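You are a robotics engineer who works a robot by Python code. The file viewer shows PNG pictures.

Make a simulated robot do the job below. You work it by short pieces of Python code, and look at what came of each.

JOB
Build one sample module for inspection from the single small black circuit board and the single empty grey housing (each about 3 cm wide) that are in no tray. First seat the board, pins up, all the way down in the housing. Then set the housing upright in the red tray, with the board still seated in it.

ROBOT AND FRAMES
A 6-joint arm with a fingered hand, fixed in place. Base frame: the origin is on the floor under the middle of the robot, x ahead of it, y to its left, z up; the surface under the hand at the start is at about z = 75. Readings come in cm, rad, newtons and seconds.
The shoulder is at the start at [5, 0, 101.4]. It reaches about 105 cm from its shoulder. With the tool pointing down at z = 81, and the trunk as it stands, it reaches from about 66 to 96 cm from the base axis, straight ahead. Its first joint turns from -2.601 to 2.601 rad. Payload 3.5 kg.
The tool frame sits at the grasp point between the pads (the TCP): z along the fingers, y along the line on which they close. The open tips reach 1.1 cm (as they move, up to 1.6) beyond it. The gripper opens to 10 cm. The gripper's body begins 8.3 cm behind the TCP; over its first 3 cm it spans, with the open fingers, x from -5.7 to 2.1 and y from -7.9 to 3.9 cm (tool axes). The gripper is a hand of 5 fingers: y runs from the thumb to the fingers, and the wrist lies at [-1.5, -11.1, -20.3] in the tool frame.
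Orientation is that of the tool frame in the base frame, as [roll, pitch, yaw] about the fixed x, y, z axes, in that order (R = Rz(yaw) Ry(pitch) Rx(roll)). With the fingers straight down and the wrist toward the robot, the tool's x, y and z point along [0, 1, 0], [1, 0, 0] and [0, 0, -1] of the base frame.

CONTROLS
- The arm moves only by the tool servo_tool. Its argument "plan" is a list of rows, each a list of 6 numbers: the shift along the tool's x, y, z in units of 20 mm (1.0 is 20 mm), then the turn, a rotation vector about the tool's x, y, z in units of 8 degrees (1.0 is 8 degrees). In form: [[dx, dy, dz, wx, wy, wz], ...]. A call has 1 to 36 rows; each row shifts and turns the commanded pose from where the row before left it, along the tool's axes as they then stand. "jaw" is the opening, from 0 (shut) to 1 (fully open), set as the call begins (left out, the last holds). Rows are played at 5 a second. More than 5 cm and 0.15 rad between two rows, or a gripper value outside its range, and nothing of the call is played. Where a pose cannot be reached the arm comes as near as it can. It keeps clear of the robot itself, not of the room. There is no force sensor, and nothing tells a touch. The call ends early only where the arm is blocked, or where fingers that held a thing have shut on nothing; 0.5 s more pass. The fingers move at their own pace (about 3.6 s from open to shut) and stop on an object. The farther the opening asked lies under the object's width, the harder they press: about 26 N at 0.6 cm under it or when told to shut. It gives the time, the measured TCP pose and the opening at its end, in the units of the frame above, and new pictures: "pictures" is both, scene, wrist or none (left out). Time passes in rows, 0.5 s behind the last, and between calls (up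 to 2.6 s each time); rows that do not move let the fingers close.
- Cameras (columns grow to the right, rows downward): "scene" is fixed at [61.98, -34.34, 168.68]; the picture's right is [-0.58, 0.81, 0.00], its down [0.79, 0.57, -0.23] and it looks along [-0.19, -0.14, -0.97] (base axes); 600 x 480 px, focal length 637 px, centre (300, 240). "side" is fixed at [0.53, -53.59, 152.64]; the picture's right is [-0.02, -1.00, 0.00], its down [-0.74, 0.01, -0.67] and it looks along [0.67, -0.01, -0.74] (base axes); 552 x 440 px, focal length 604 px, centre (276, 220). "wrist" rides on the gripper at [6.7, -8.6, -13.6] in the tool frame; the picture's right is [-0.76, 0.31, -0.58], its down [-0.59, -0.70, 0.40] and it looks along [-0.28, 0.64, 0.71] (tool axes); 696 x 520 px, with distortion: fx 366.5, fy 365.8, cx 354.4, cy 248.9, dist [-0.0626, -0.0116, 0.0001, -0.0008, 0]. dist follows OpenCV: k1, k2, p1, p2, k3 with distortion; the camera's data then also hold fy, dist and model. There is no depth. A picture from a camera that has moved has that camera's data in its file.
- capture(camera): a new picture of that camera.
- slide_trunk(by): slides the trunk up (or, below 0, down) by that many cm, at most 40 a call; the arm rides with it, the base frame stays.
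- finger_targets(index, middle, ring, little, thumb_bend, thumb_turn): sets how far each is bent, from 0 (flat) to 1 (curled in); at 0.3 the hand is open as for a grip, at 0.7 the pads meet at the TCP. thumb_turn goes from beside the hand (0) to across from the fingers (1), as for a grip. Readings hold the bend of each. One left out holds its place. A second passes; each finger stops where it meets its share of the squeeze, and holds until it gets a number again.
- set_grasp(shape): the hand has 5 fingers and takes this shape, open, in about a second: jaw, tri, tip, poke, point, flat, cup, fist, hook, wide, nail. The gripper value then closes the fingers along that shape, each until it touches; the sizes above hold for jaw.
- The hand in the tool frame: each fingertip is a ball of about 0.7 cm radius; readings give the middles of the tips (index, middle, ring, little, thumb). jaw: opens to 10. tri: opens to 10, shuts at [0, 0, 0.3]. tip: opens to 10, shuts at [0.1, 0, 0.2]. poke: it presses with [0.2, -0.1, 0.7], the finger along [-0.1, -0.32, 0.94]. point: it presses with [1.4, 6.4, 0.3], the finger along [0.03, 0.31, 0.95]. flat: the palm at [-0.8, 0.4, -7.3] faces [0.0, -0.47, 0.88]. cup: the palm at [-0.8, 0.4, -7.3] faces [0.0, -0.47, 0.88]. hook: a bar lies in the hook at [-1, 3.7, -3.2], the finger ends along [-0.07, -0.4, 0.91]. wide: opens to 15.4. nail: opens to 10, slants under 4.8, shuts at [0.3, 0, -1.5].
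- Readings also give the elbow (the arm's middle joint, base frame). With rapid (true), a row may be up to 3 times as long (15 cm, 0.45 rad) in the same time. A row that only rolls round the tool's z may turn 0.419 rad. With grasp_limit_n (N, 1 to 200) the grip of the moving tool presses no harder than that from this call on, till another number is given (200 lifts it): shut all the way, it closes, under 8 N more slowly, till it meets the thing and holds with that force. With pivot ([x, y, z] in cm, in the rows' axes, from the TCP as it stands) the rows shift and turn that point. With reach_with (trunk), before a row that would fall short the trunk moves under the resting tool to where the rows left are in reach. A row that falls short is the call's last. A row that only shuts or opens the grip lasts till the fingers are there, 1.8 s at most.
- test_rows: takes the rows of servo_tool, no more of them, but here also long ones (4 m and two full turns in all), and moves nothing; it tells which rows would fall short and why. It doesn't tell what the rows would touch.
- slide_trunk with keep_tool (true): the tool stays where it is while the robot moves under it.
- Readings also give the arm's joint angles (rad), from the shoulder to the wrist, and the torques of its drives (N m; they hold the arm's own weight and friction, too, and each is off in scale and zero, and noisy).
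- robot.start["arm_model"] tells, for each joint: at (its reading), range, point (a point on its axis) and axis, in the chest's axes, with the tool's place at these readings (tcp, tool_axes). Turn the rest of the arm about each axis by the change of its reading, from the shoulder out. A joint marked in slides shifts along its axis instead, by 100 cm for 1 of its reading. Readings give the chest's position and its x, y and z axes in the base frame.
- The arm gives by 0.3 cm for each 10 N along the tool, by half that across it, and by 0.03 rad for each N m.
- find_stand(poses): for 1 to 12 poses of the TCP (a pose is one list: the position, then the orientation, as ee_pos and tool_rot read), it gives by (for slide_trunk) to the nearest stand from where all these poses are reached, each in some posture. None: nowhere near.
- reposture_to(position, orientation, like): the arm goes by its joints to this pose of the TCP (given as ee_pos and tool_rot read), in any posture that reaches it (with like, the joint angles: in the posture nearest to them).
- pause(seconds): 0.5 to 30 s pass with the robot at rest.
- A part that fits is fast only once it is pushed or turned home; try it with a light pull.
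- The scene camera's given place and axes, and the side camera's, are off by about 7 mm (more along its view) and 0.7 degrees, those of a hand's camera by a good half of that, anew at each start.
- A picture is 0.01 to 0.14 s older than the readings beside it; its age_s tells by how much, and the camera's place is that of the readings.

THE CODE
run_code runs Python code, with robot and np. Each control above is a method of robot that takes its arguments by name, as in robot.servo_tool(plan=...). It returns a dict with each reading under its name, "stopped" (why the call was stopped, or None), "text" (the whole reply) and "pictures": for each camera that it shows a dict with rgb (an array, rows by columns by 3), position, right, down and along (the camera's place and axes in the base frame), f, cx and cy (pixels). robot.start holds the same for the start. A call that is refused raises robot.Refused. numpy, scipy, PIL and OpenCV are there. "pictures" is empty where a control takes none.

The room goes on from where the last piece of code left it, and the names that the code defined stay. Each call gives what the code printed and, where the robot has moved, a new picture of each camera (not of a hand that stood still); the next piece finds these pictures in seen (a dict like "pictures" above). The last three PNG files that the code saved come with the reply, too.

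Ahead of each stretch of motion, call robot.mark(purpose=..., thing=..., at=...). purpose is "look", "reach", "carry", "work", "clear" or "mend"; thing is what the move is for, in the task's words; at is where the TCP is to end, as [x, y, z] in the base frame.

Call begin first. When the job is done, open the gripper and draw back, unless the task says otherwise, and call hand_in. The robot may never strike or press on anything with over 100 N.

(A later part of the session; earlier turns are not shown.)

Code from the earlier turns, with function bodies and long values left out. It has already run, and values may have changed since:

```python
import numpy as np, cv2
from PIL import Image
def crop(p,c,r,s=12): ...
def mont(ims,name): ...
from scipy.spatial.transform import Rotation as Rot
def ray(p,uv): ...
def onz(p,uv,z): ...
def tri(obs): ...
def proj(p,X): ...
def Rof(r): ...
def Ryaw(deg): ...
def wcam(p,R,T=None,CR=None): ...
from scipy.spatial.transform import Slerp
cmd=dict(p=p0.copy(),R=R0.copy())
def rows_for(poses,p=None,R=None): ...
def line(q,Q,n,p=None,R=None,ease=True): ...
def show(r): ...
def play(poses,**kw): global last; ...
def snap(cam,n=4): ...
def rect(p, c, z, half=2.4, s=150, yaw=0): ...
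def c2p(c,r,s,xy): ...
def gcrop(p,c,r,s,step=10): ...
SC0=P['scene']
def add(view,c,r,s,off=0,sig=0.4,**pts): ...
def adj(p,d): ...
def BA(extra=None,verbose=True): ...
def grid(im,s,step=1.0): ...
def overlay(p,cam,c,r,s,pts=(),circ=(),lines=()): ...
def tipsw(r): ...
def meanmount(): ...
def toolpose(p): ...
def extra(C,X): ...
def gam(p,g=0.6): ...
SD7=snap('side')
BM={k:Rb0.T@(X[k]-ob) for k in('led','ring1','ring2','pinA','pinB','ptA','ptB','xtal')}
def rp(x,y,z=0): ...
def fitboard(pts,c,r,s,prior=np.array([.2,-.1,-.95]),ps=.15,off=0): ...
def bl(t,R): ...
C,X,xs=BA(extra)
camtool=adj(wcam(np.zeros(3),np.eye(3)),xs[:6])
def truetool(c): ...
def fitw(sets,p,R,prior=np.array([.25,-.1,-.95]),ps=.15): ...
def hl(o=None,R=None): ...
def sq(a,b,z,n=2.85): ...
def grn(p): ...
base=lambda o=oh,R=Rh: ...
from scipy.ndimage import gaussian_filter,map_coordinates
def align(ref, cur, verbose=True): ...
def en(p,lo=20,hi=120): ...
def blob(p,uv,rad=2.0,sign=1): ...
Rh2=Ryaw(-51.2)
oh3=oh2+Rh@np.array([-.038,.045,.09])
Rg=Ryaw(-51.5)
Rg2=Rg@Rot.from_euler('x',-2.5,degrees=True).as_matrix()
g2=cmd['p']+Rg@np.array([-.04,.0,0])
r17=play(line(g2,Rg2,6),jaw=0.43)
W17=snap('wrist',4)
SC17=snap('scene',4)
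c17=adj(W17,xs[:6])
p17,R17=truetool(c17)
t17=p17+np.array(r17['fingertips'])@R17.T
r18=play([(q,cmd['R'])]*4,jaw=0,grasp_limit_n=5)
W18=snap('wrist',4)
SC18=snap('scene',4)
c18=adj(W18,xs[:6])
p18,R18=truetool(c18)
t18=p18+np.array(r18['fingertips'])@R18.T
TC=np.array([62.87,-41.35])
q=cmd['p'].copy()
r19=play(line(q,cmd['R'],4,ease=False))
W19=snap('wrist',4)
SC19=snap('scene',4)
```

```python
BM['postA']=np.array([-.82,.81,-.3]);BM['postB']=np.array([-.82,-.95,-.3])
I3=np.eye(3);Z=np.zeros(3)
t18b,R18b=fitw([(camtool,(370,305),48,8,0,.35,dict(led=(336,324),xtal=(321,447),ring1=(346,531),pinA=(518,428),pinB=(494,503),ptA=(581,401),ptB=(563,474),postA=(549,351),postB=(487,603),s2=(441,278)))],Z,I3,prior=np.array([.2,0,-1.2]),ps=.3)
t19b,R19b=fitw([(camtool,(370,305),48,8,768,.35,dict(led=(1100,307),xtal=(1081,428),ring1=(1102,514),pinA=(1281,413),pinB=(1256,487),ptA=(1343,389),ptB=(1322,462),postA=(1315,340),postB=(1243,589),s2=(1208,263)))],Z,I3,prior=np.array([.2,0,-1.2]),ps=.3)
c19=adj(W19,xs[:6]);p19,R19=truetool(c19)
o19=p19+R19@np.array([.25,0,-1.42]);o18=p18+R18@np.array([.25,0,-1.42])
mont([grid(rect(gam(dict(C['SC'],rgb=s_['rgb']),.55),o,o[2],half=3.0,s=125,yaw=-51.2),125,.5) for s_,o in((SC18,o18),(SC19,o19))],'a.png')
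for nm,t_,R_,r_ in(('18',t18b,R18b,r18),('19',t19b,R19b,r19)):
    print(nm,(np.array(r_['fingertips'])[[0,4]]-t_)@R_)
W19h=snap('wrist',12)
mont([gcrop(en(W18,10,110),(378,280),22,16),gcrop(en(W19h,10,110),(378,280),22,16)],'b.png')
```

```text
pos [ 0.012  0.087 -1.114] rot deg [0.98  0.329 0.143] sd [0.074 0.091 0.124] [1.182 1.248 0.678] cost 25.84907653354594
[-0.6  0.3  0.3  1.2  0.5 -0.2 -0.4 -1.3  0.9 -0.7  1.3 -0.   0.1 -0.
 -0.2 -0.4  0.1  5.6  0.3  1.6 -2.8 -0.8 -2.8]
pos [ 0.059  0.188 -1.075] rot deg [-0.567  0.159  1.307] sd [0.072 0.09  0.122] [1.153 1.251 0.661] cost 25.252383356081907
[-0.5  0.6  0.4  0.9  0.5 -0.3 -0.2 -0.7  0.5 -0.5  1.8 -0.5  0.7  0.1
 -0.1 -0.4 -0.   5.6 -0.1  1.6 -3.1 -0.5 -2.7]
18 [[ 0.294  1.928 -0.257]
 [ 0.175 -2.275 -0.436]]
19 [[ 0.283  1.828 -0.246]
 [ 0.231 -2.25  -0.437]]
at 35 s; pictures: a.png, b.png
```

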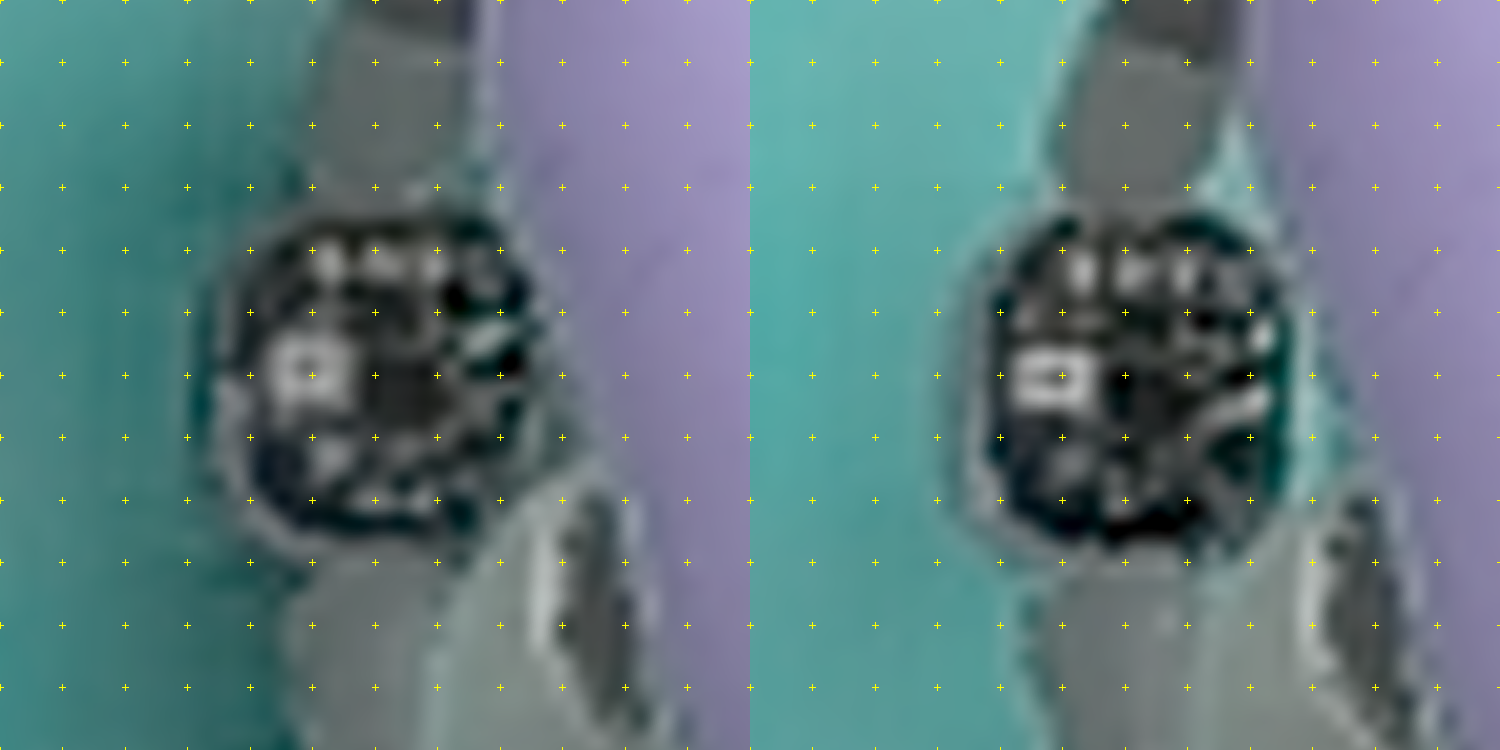

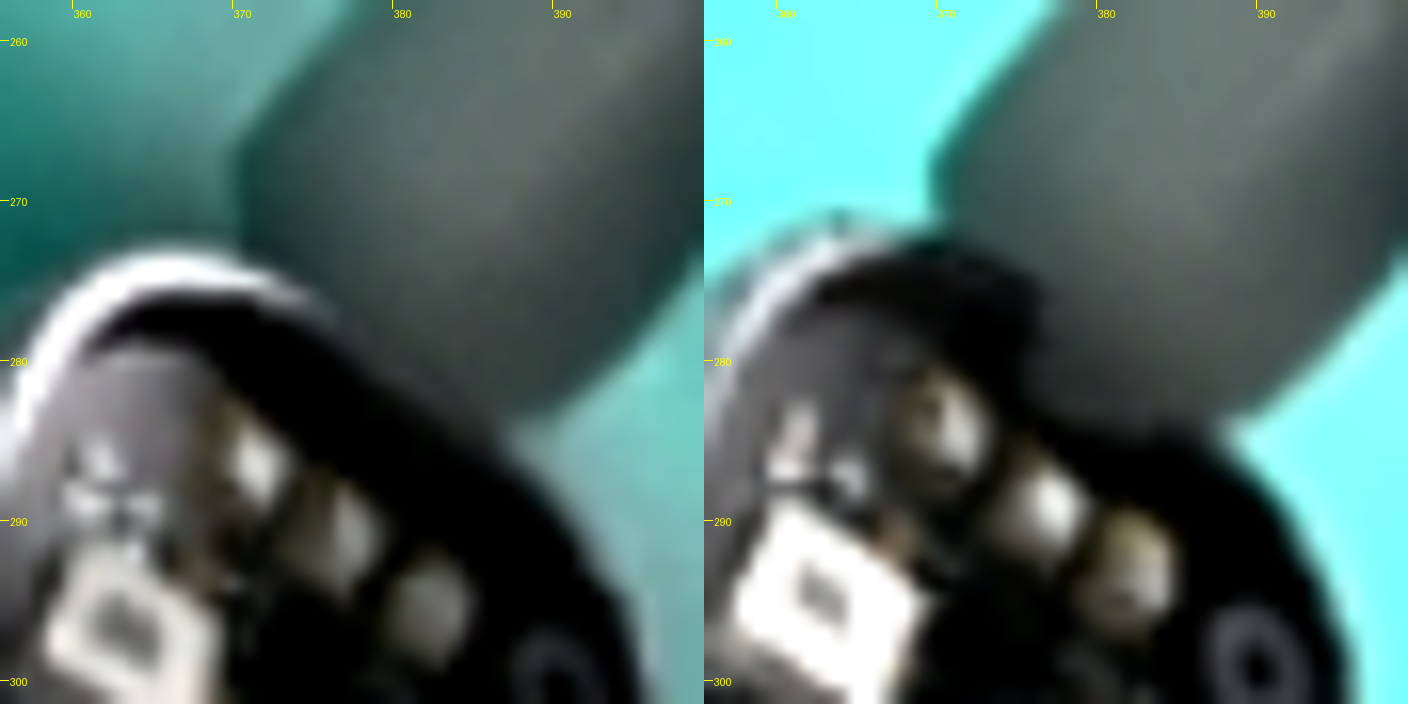

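```python
from scipy.ndimage import gaussian_filter1d
def curve(wps,Q,n,sm=2.0):
    wps=np.array(wps,float);L=np.r_[0,np.cumsum(np.linalg.norm(np.diff(wps,axis=0),axis=1))]
    s=np.linspace(0,L[-1],600);Pp=np.stack([np.interp(s,L,wps[:,i]) for i in range(3)],1)
    E=np.r_[2*Pp[0]-Pp[:0:-1],Pp,2*Pp[-1]-Pp[-2::-1]];Pp=gaussian_filter1d(E,sm/(s[1]),axis=0)[599:1199]
    t=np.linspace(0,1,1001);v=np.sin(np.clip(np.minimum(t/.22,(1-t)/.35),0,1)*np.pi/2);u=np.cumsum(v);u/=u[-1]
    sl=Slerp([0,1],Rot.from_matrix([cmd['R'],Q]));o=[]
    for i in range(1,n+1):
        a=min(np.interp(i/n,t,u),1);o.append((np.array([np.interp(a*L[-1],s,Pp[:,j]) for j in range(3)]),sl(min(a/.85,1)).as_matrix()))
    return o
Rp=Ryaw(-47)@Rot.from_euler('x',-2.5,degrees=True).as_matrix()
e=np.array([62.75,-41.15,75.3]);a=cmd['p'].copy()
mid=a+(e-a)*.36;mid[2]=84
path=curve([a,mid,[e[0],e[1],84],e],Rp,22)
Rt_=Ryaw(-52)
for p_,_ in path:print(np.round([*(Rt_.T@(p_-[*TC,0]))[:2],p_[2]],1),end=' ')
t=robot.test_rows(plan=rows_for(path));print(t['text'])
if t['text'].startswith('every'):
    r20=play(path)
    W20=snap('wrist',4);SC20=snap('scene',4);SD20=snap('side',4)
    mont([gcrop(gam(W19,.5),(370,305),48,8),gcrop(gam(W20,.5),(370,305),48,8)],'a.png')
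```

```text
[-32.   12.8  77.6] [-31.   12.4  78.2] [-29.5  11.7  79. ] [-27.5  11.   80.1] [-25.4  10.1  81.3] [-23.3   9.2  82.5] [-21.1   8.3  83.5] [-18.8   7.4  83.9] [-16.4   6.4  84. ] [-14.    5.5  84. ] [-11.6   4.5  84. ] [-9.2  3.5 84. ] [-6.8  2.5 84. ] [-4.4  1.6 84. ] [-2.1  0.6 83.9] [-0.6  0.  83. ] [-0.1 -0.2 81.3] [ 0.  -0.2 79.3] [ 0.  -0.2 77.6] [ 0.  -0.2 76.3] [ 0.  -0.2 75.6] [ 0.  -0.2 75.3] every row is in reach
fingertips at the last pose, as now bent (base frame): [[64.3, -42.3, 76.8], [61.0, -40.3, 79.9], [59.6, -41.1, 80.5], [59.2, -41.7, 81.3], [61.5, -39.3, 76.8]]
stopped None t 39.6 pos [62.73, -40.99, 75.52] rot [3.097, 0.002, 0.749] gap 2.56
 cmd [ 62.75 -41.15  75.3 ] [3.098 0.    0.75 ]
 tips [[0.3, 2.02, -1.34], [-0.84, -1.59, -4.59], [-2.31, -1.93, -5.18], [-3.08, -1.71, -5.98], [0.19, -2.08, -1.48]] bend [0.71, 1.0, 1.0, 1.0, 0.47, 1.0]
 q [0.6, 1.468, 0.0, 0.112, -0.199, -0.799, 0.311] tau [-0.01, 14.8, -1.53, -2.9, -0.29, 0.91, 0.16] chest [0.15, 0.03, 101.46]
at 40 s; pictures: scene, wrist, side, a.png
```

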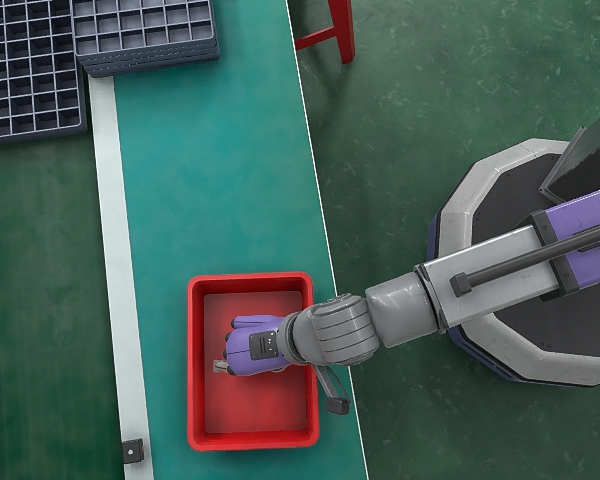

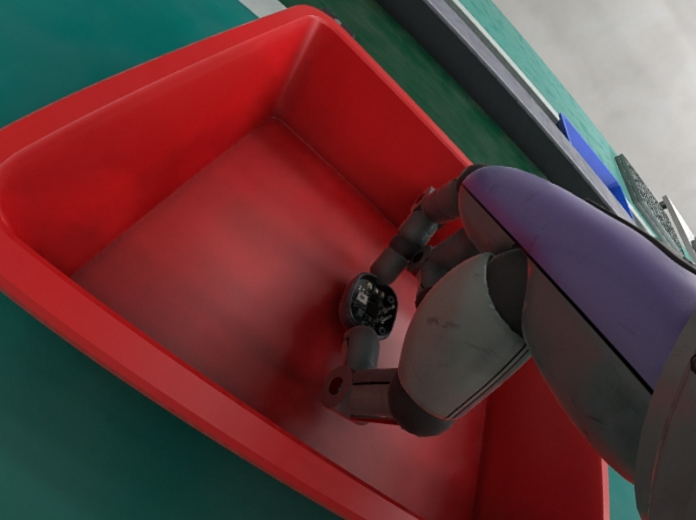

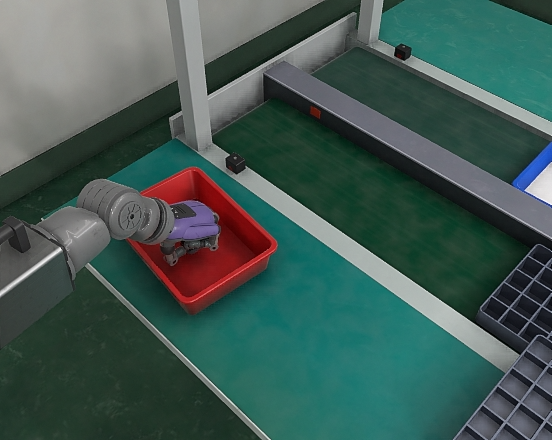

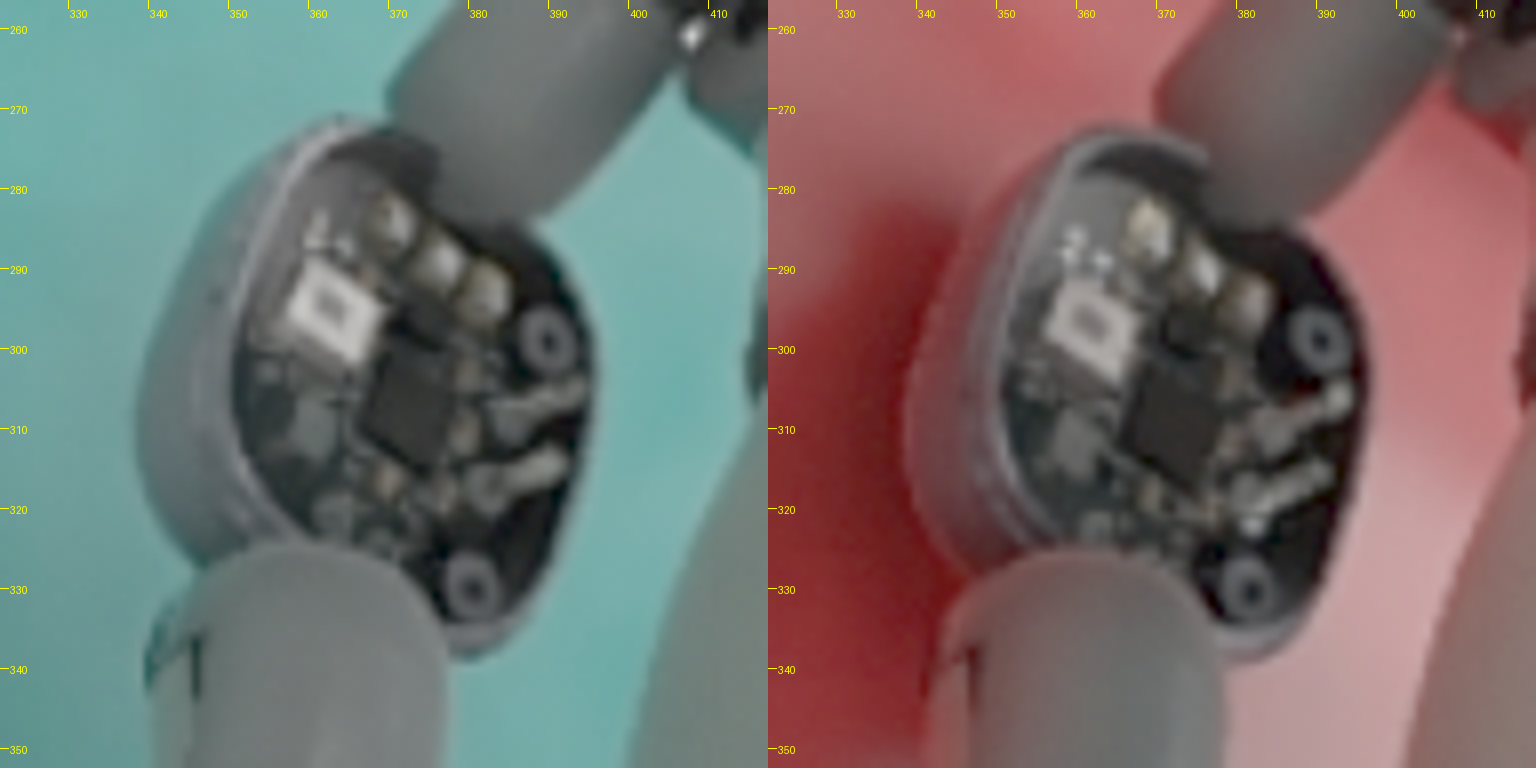

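```python
c20=adj(W20,xs[:6]);print(truetool(c20)[0],p18)
q=cmd['p'].copy();q[2]=74.45
r21=play(line(q,cmd['R'],4))
W21=snap('wrist',4);c21=adj(W21,xs[:6]);print(truetool(c21)[0])
mont([gcrop(gam(W20,.5),(365,310),55,7),gcrop(gam(W21,.5),(365,310),55,7)],'a.png')
```

```text
[ 62.899 -41.086  75.29 ] [ 45.232 -71.33   74.224]
stopped None t 40.6 pos [62.69, -40.98, 74.76] rot [3.097, 0.002, 0.749] gap 2.61
 cmd [ 62.75 -41.15  74.45] [3.098 0.    0.75 ]
 tips [[0.3, 2.02, -1.34], [-0.84, -1.59, -4.59], [-2.31, -1.93, -5.18], [-3.08, -1.71, -5.98], [0.19, -2.08, -1.48]] bend [0.71, 1.0, 1.0, 1.0, 0.47, 1.0]
 q [0.6, 1.454, 0.0, 0.112, -0.201, -0.787, 0.312] tau [0.85, 12.78, -1.55, -3.11, -0.31, 0.56, 0.04] chest [0.14, 0.04, 101.47]
[ 62.664 -41.122  74.582]
at 41 s; pictures: scene, wrist, side, a.png
```

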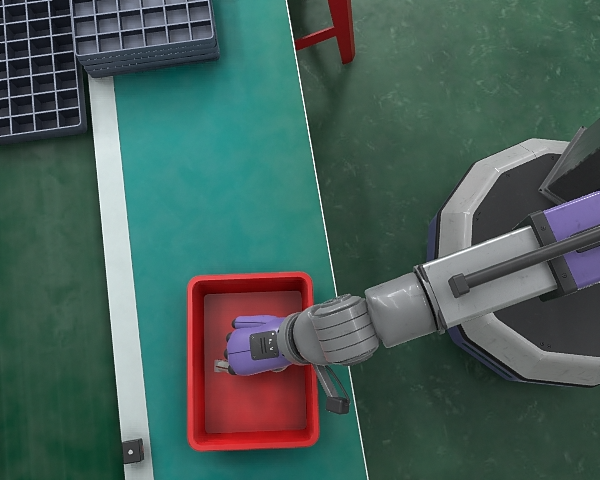

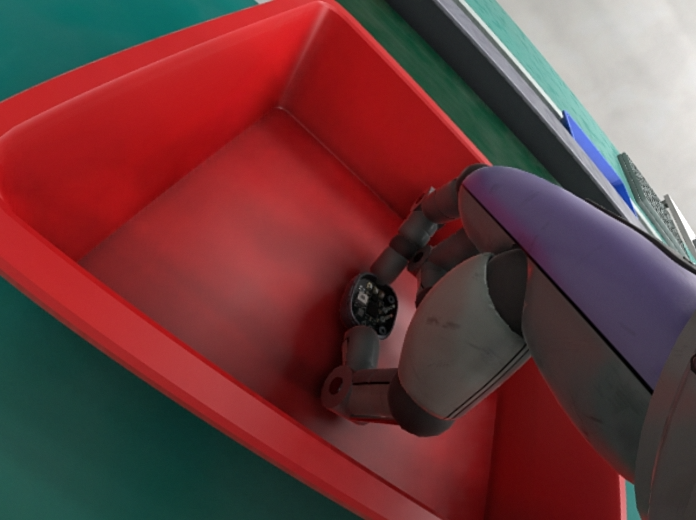

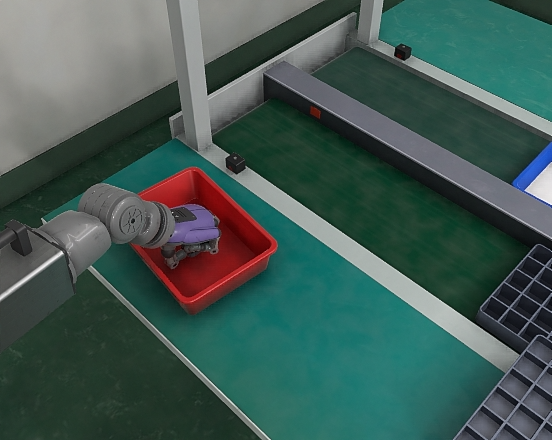

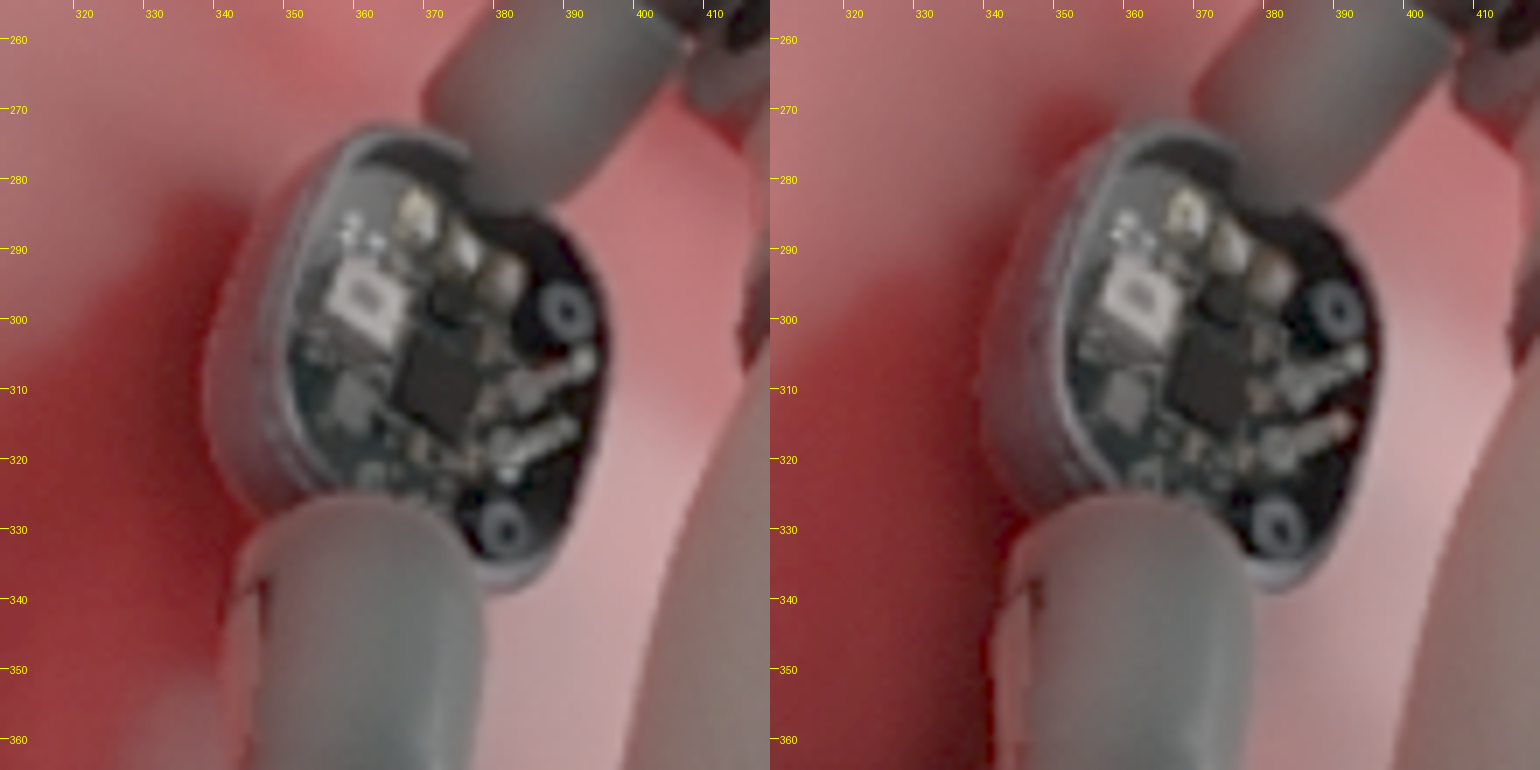

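```python
robot.mark(purpose='clear',thing='grey housing with the seated board',at=[62.75,-41.15,79.0])
r22=play([(cmd['p'],cmd['R'])],jaw=0.42)
W22=snap('wrist',4)
mont([gcrop(gam(W21,.5),(365,310),55,7),gcrop(gam(W22,.5),(365,310),55,7)],'a.png')
```

```text
stopped None t 42.4 pos [62.72, -41.09, 74.88] rot [3.103, 0.004, 0.748] gap 4.47
 cmd [ 62.75 -41.15  74.45] [3.098 0.    0.75 ]
 tips [[0.1, 2.97, -1.37], [-0.95, -1.16, -3.23], [-2.24, -1.76, -4.19], [-3.34, -1.71, -5.04], [0.08, -3.01, -1.28]] bend [0.63, 0.91, 0.95, 0.97, 0.42, 1.0]
 q [0.602, 1.459, 0.0, 0.113, -0.197, -0.798, 0.309] tau [-0.05, 8.9, -1.51, -4.7, -0.07, -0.3, 0.03] chest [0.11, 0.05, 101.47]
at 42 s; pictures: scene, wrist, side, a.png
```

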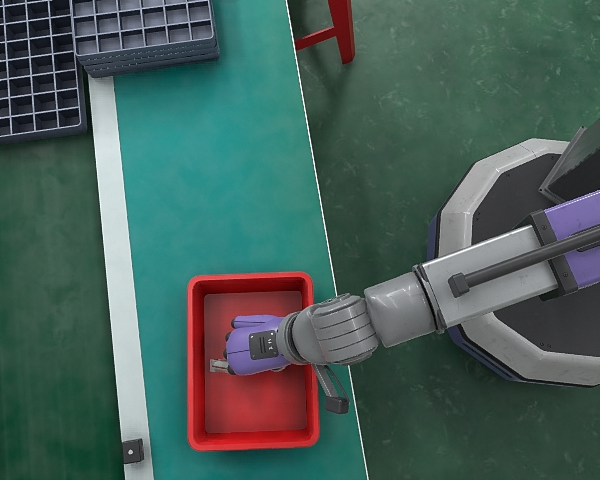

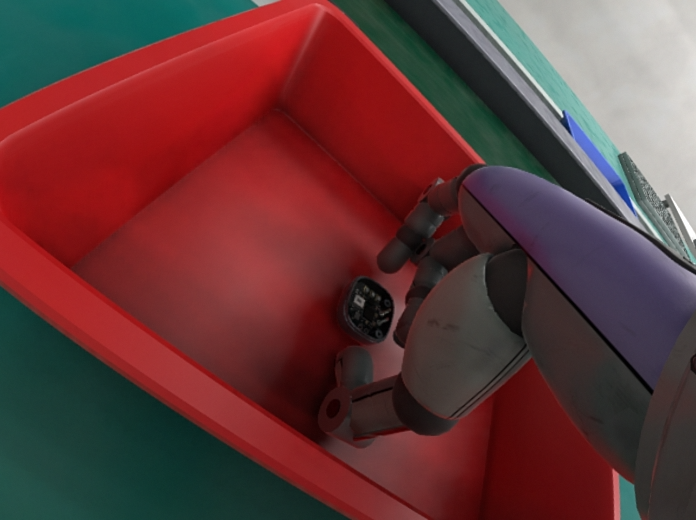

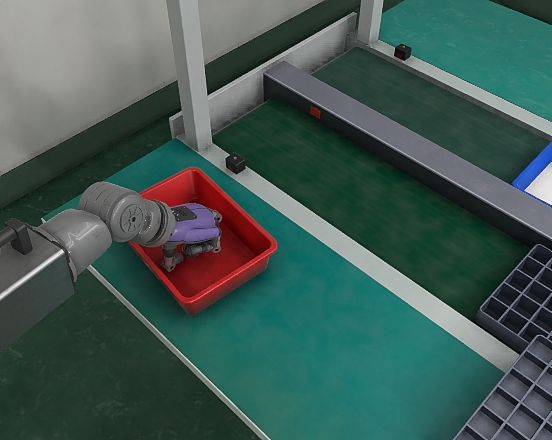

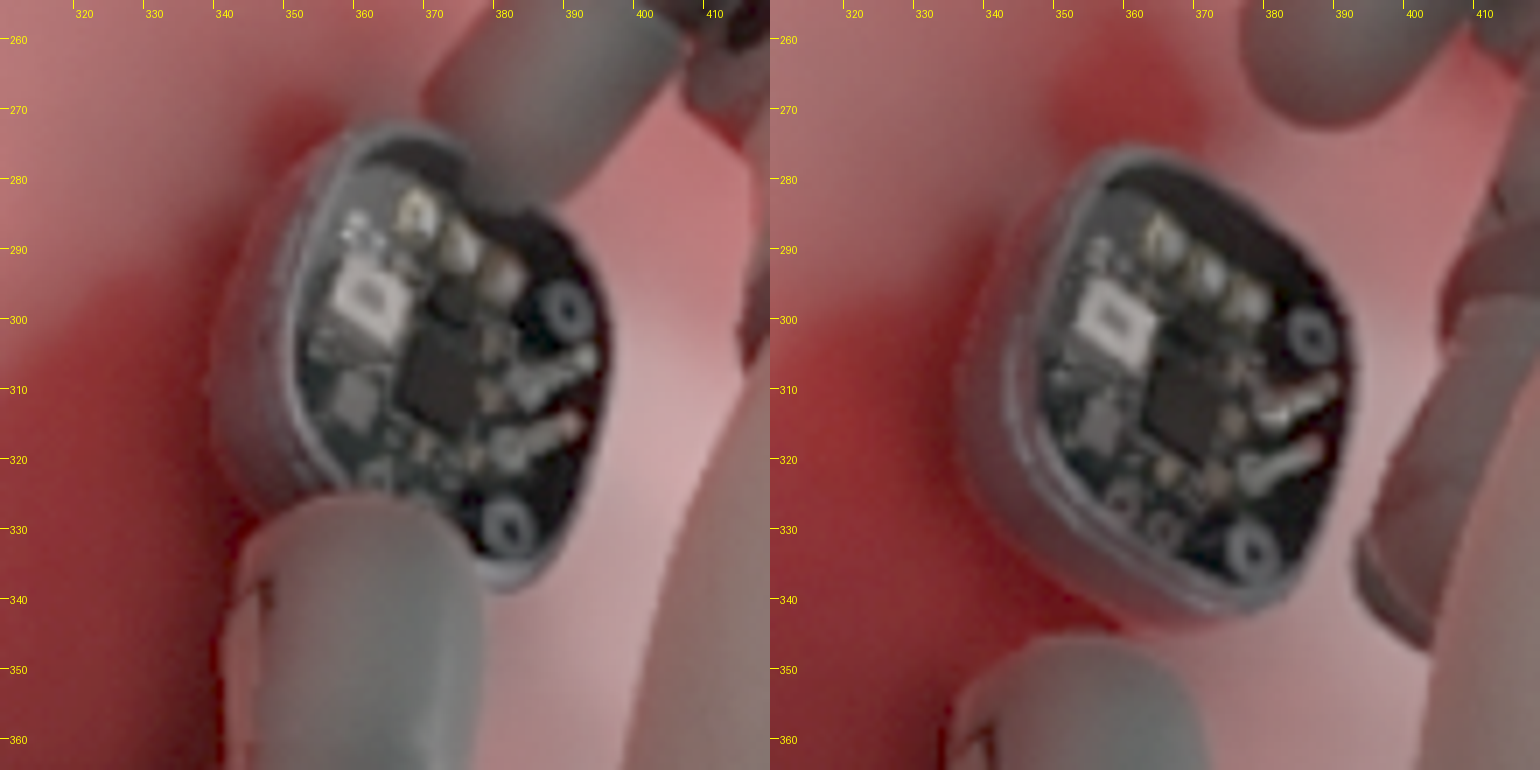

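```python
robot.mark(purpose='clear',thing='grey housing with the seated board',at=[50.0,-51.5,88.0])
q=cmd['p'].copy();q[2]=83.5
r23=play(line(q,cmd['R'],7))
W23=snap('wrist',8)
r24=play(line([50.0,-51.5,88.0],Ryaw(-47),11),jaw=1.0)
W24=snap('wrist',8);SC24=snap('scene',8)
c22,c23,c24=[adj(w_,xs[:6]) for w_ in(W22,W23,W24)]
oF=onz(c22,(367.5,308.5),76.2);print(oF)
mont([grid(rect(gam(c,.55),oF,76.2,half=2.1,s=180,yaw=-47),180,.5) for c in(c22,c23)],'a.png')
mont([grid(rect(gam(c,.55),oF,76.2,half=2.1,s=180,yaw=-47),180,.5) for c in(c24,dict(C['SC'],rgb=SC24['rgb']))],'b.png')
for c in(c22,c23,c24,C['SC']):
    v=Ryaw(-47).T@(c['position']-oF);print(v[:2]/-v[2])
```

```text
stopped None t 44.3 pos [62.77, -40.97, 83.62] rot [3.099, 0.003, 0.748] gap 4.27
 cmd [ 62.75 -41.15  83.5 ] [3.098 0.    0.75 ]
 tips [[0.1, 2.97, -1.37], [-0.95, -1.16, -3.23], [-2.29, -1.63, -4.12], [-3.31, -1.59, -4.91], [0.16, -2.96, -1.26]] bend [0.63, 0.91, 0.94, 0.96, 0.43, 1.0]
 q [0.599, 1.607, 0.0, 0.106, -0.178, -0.937, 0.278] tau [-0.35, 15.38, -1.63, 0.81, -0.35, 0.82, 0.18] chest [0.15, 0.03, 101.46]
stopped None t 46.8 pos [49.99, -51.23, 88.05] rot [3.142, 0.0, 0.751] gap 9.92
 cmd [ 50.  -51.5  88. ] [3.142 0.    0.75 ]
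 tips [[0.16, 5.54, -0.07], [-0.95, -1.19, -3.25], [-2.29, -1.63, -4.12], [-3.31, -1.59, -4.91], [0.02, -5.71, 0.28]] bend [0.31, 0.91, 0.94, 0.96, 0.29, 0.98]
 q [0.883, 1.693, 0.0, 0.096, 0.047, -1.049, -0.073] tau [-0.1, 14.29, -1.6, 3.56, -0.08, 0.89, 0.16] chest [0.12, -0.0, 101.46]
[ 62.751 -40.671  76.2  ]
[ 0.555 -0.765]
[ 0.33  -0.459]
[-0.375 -0.389]
[ 0.045 -0.057]
at 47 s; pictures: scene, wrist, side, a.png, b.png
```

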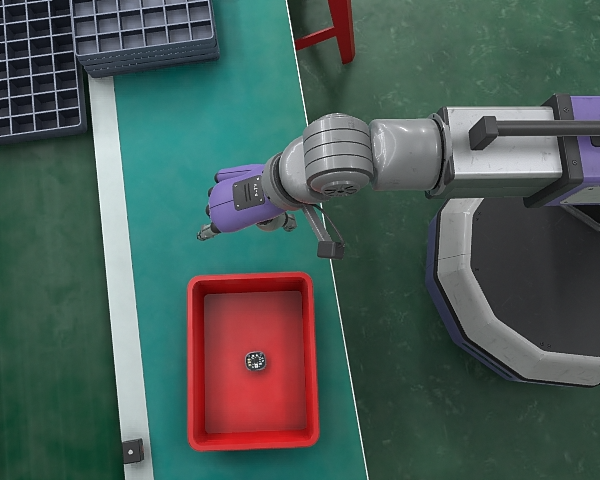

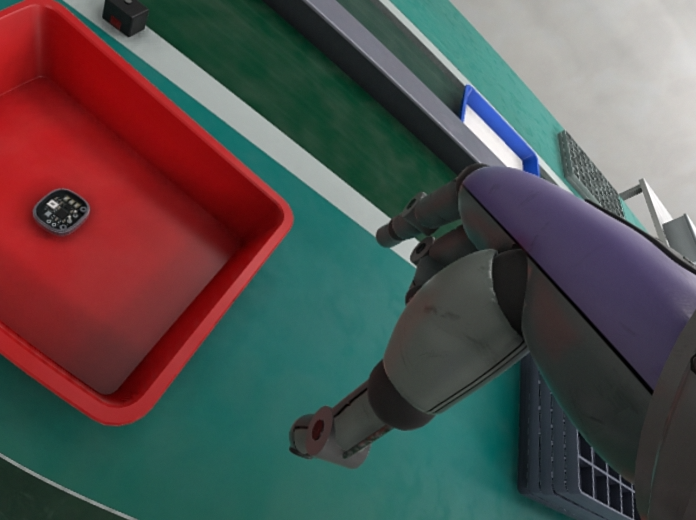

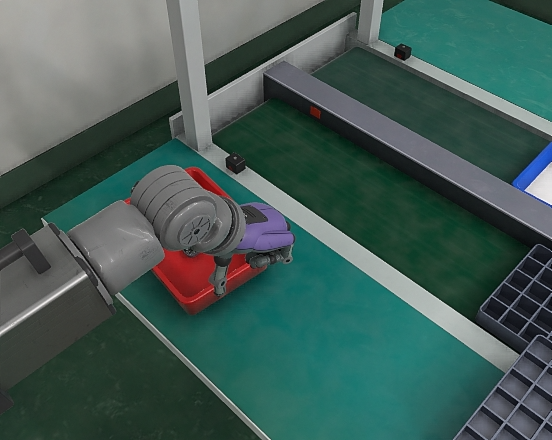

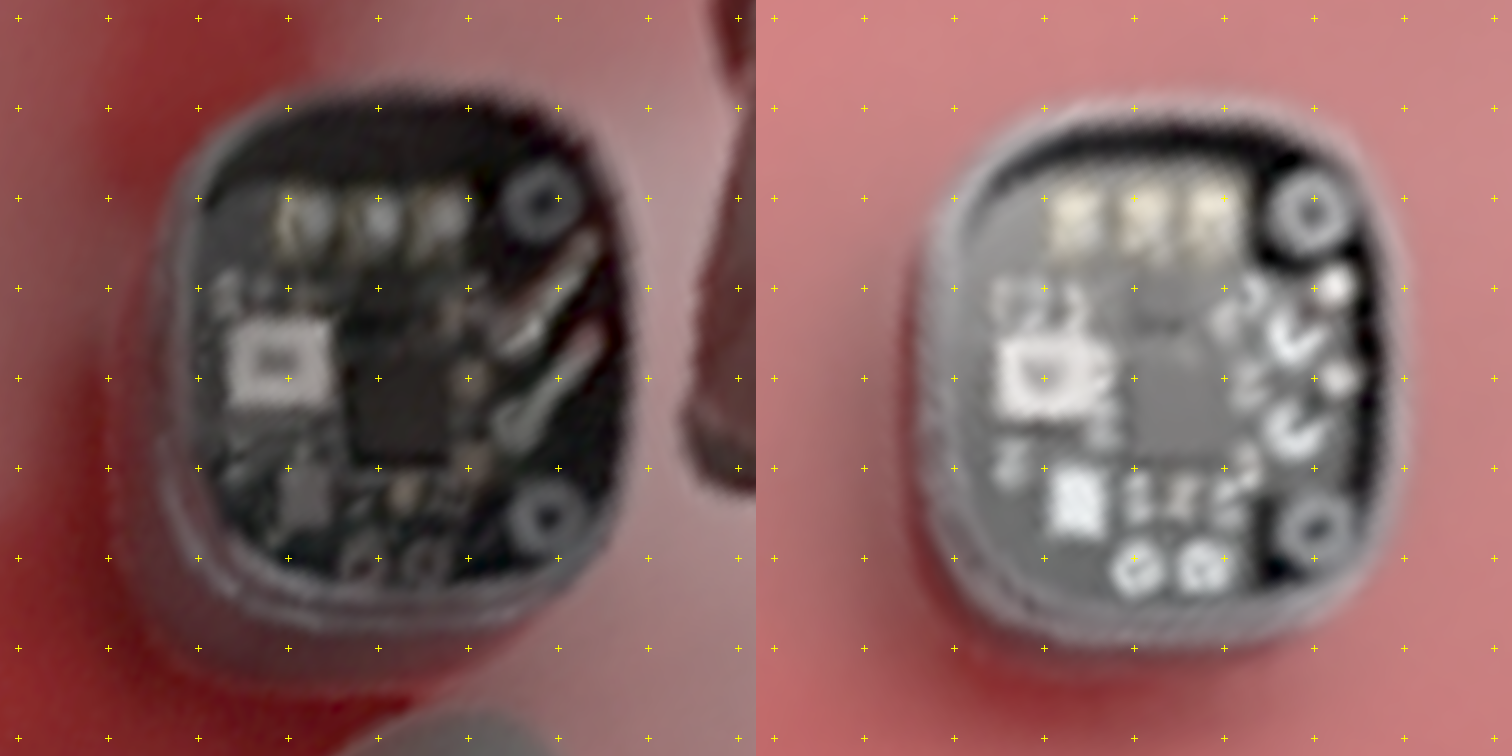

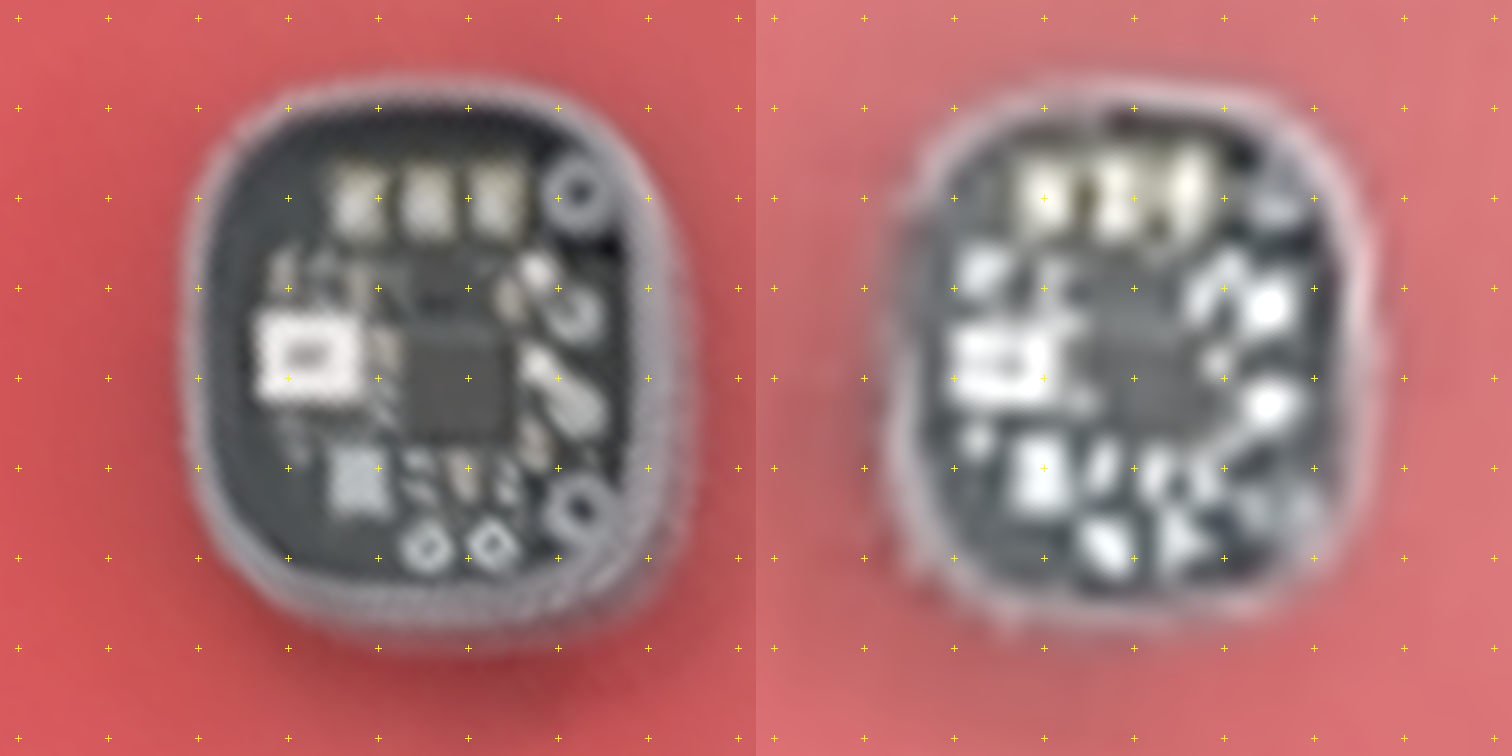

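```python
# bench height in the same two views that gave the board's top (75.31)
def tex(c,ctr,z):
    a=np.log(np.array(rect(c,ctr,z,half=2.6,s=20,yaw=-50)).astype(float)[...,1:].sum(2)+1);return (gaussian_filter(a,2)-gaussian_filter(a,9))[14:-14,14:-14]
zs=np.arange(74.4,75.9,.05);tot=0
for ctr in[(62.0,-58.3),(55.3,-63.3),(56.5,-62.8)]:
    cc=np.array([np.corrcoef(tex(C['W1'],ctr,z).ravel(),tex(C['W2'],ctr,z).ravel())[0,1] for z in zs]);print(ctr,zs[cc.argmax()],cc.max())
mont([grid(rect(gam(c,.8),(59,-65),75.1,half=3,s=80,yaw=-45),80,1) for c in(C['W1'],C['W2'],C['SC'])],'a.png')
# depth of board features under the post tops, from two opposite views
f22=dict(ring1=(363,563),ring2=(428,562),xtal=(305,495),led=(277,361),ptA=(590,243),ptB=(592,337),postA=(541,201),postB=(548,517))
f24=dict(ring1=(427,548),ring2=(493,544),xtal=(359,481),led=(308,355),ptA=(536,270),ptB=(537,364),postA=(579,192),postB=(583,510))
Ry=Ryaw(-47);pt=lambda xy:oF+Ry@np.array([-(xy[0]-378)/180,-(xy[1]-378)/180,0])
Zs={k:tri([(c22,proj(c22,pt(f22[k]))[0]),(c24,proj(c24,pt(f24[k]))[0])])[0][2] for k in f22};zp=(Zs['postA']+Zs['postB'])/2
print({k:round(zp-(Zs[k]+(BM[k][2] if k[:4]!='post' else 0)),3) for k in Zs})
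d=np.abs(SC24['rgb'].astype(int)-SC0['rgb']).astype(np.uint8)
mont([Image.fromarray(np.clip(d*3.,0,255).astype(np.uint8)),crop(W24,(61,212),36,7)],'b.png')
```

```text
(62.0, -58.3) 75.84999999999992 0.08653118449637758
(55.3, -63.3) 74.99999999999997 0.1610929337874091
(56.5, -62.8) 74.4 0.09810691271437581
{'ring1': np.float64(0.172), 'ring2': np.float64(0.194), 'xtal': np.float64(0.196), 'led': np.float64(0.21), 'ptA': np.float64(0.159), 'ptB': np.float64(0.155), 'postA': np.float64(0.007), 'postB': np.float64(-0.007)}
at 47 s; pictures: a.png, b.png
```

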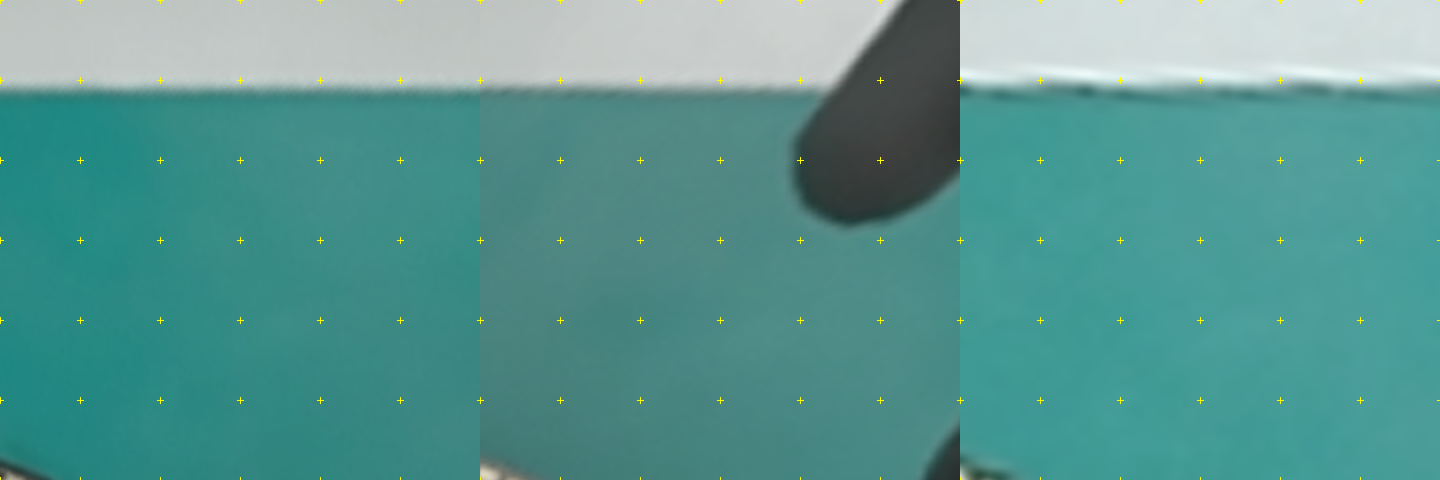

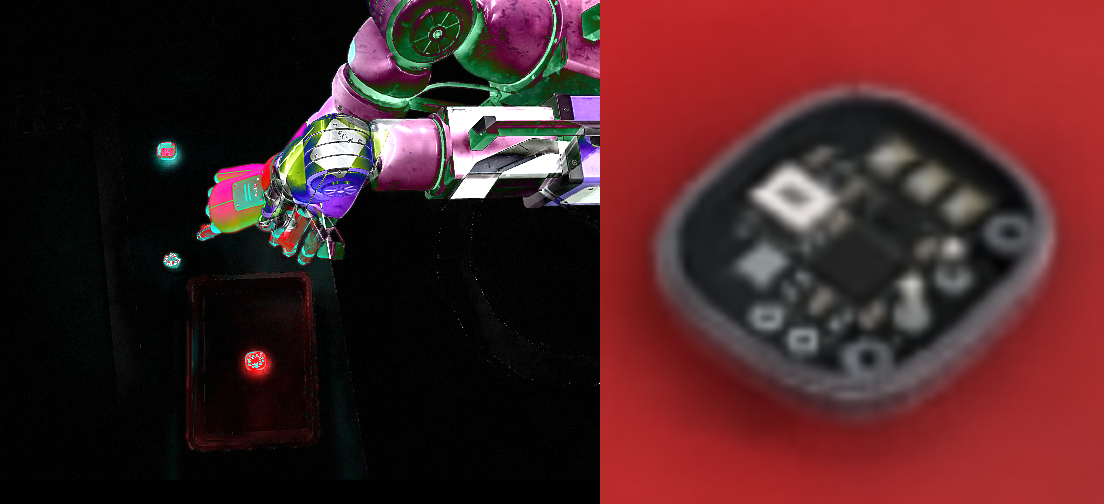

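Request:
hand_in()

```text
Handed in.
```

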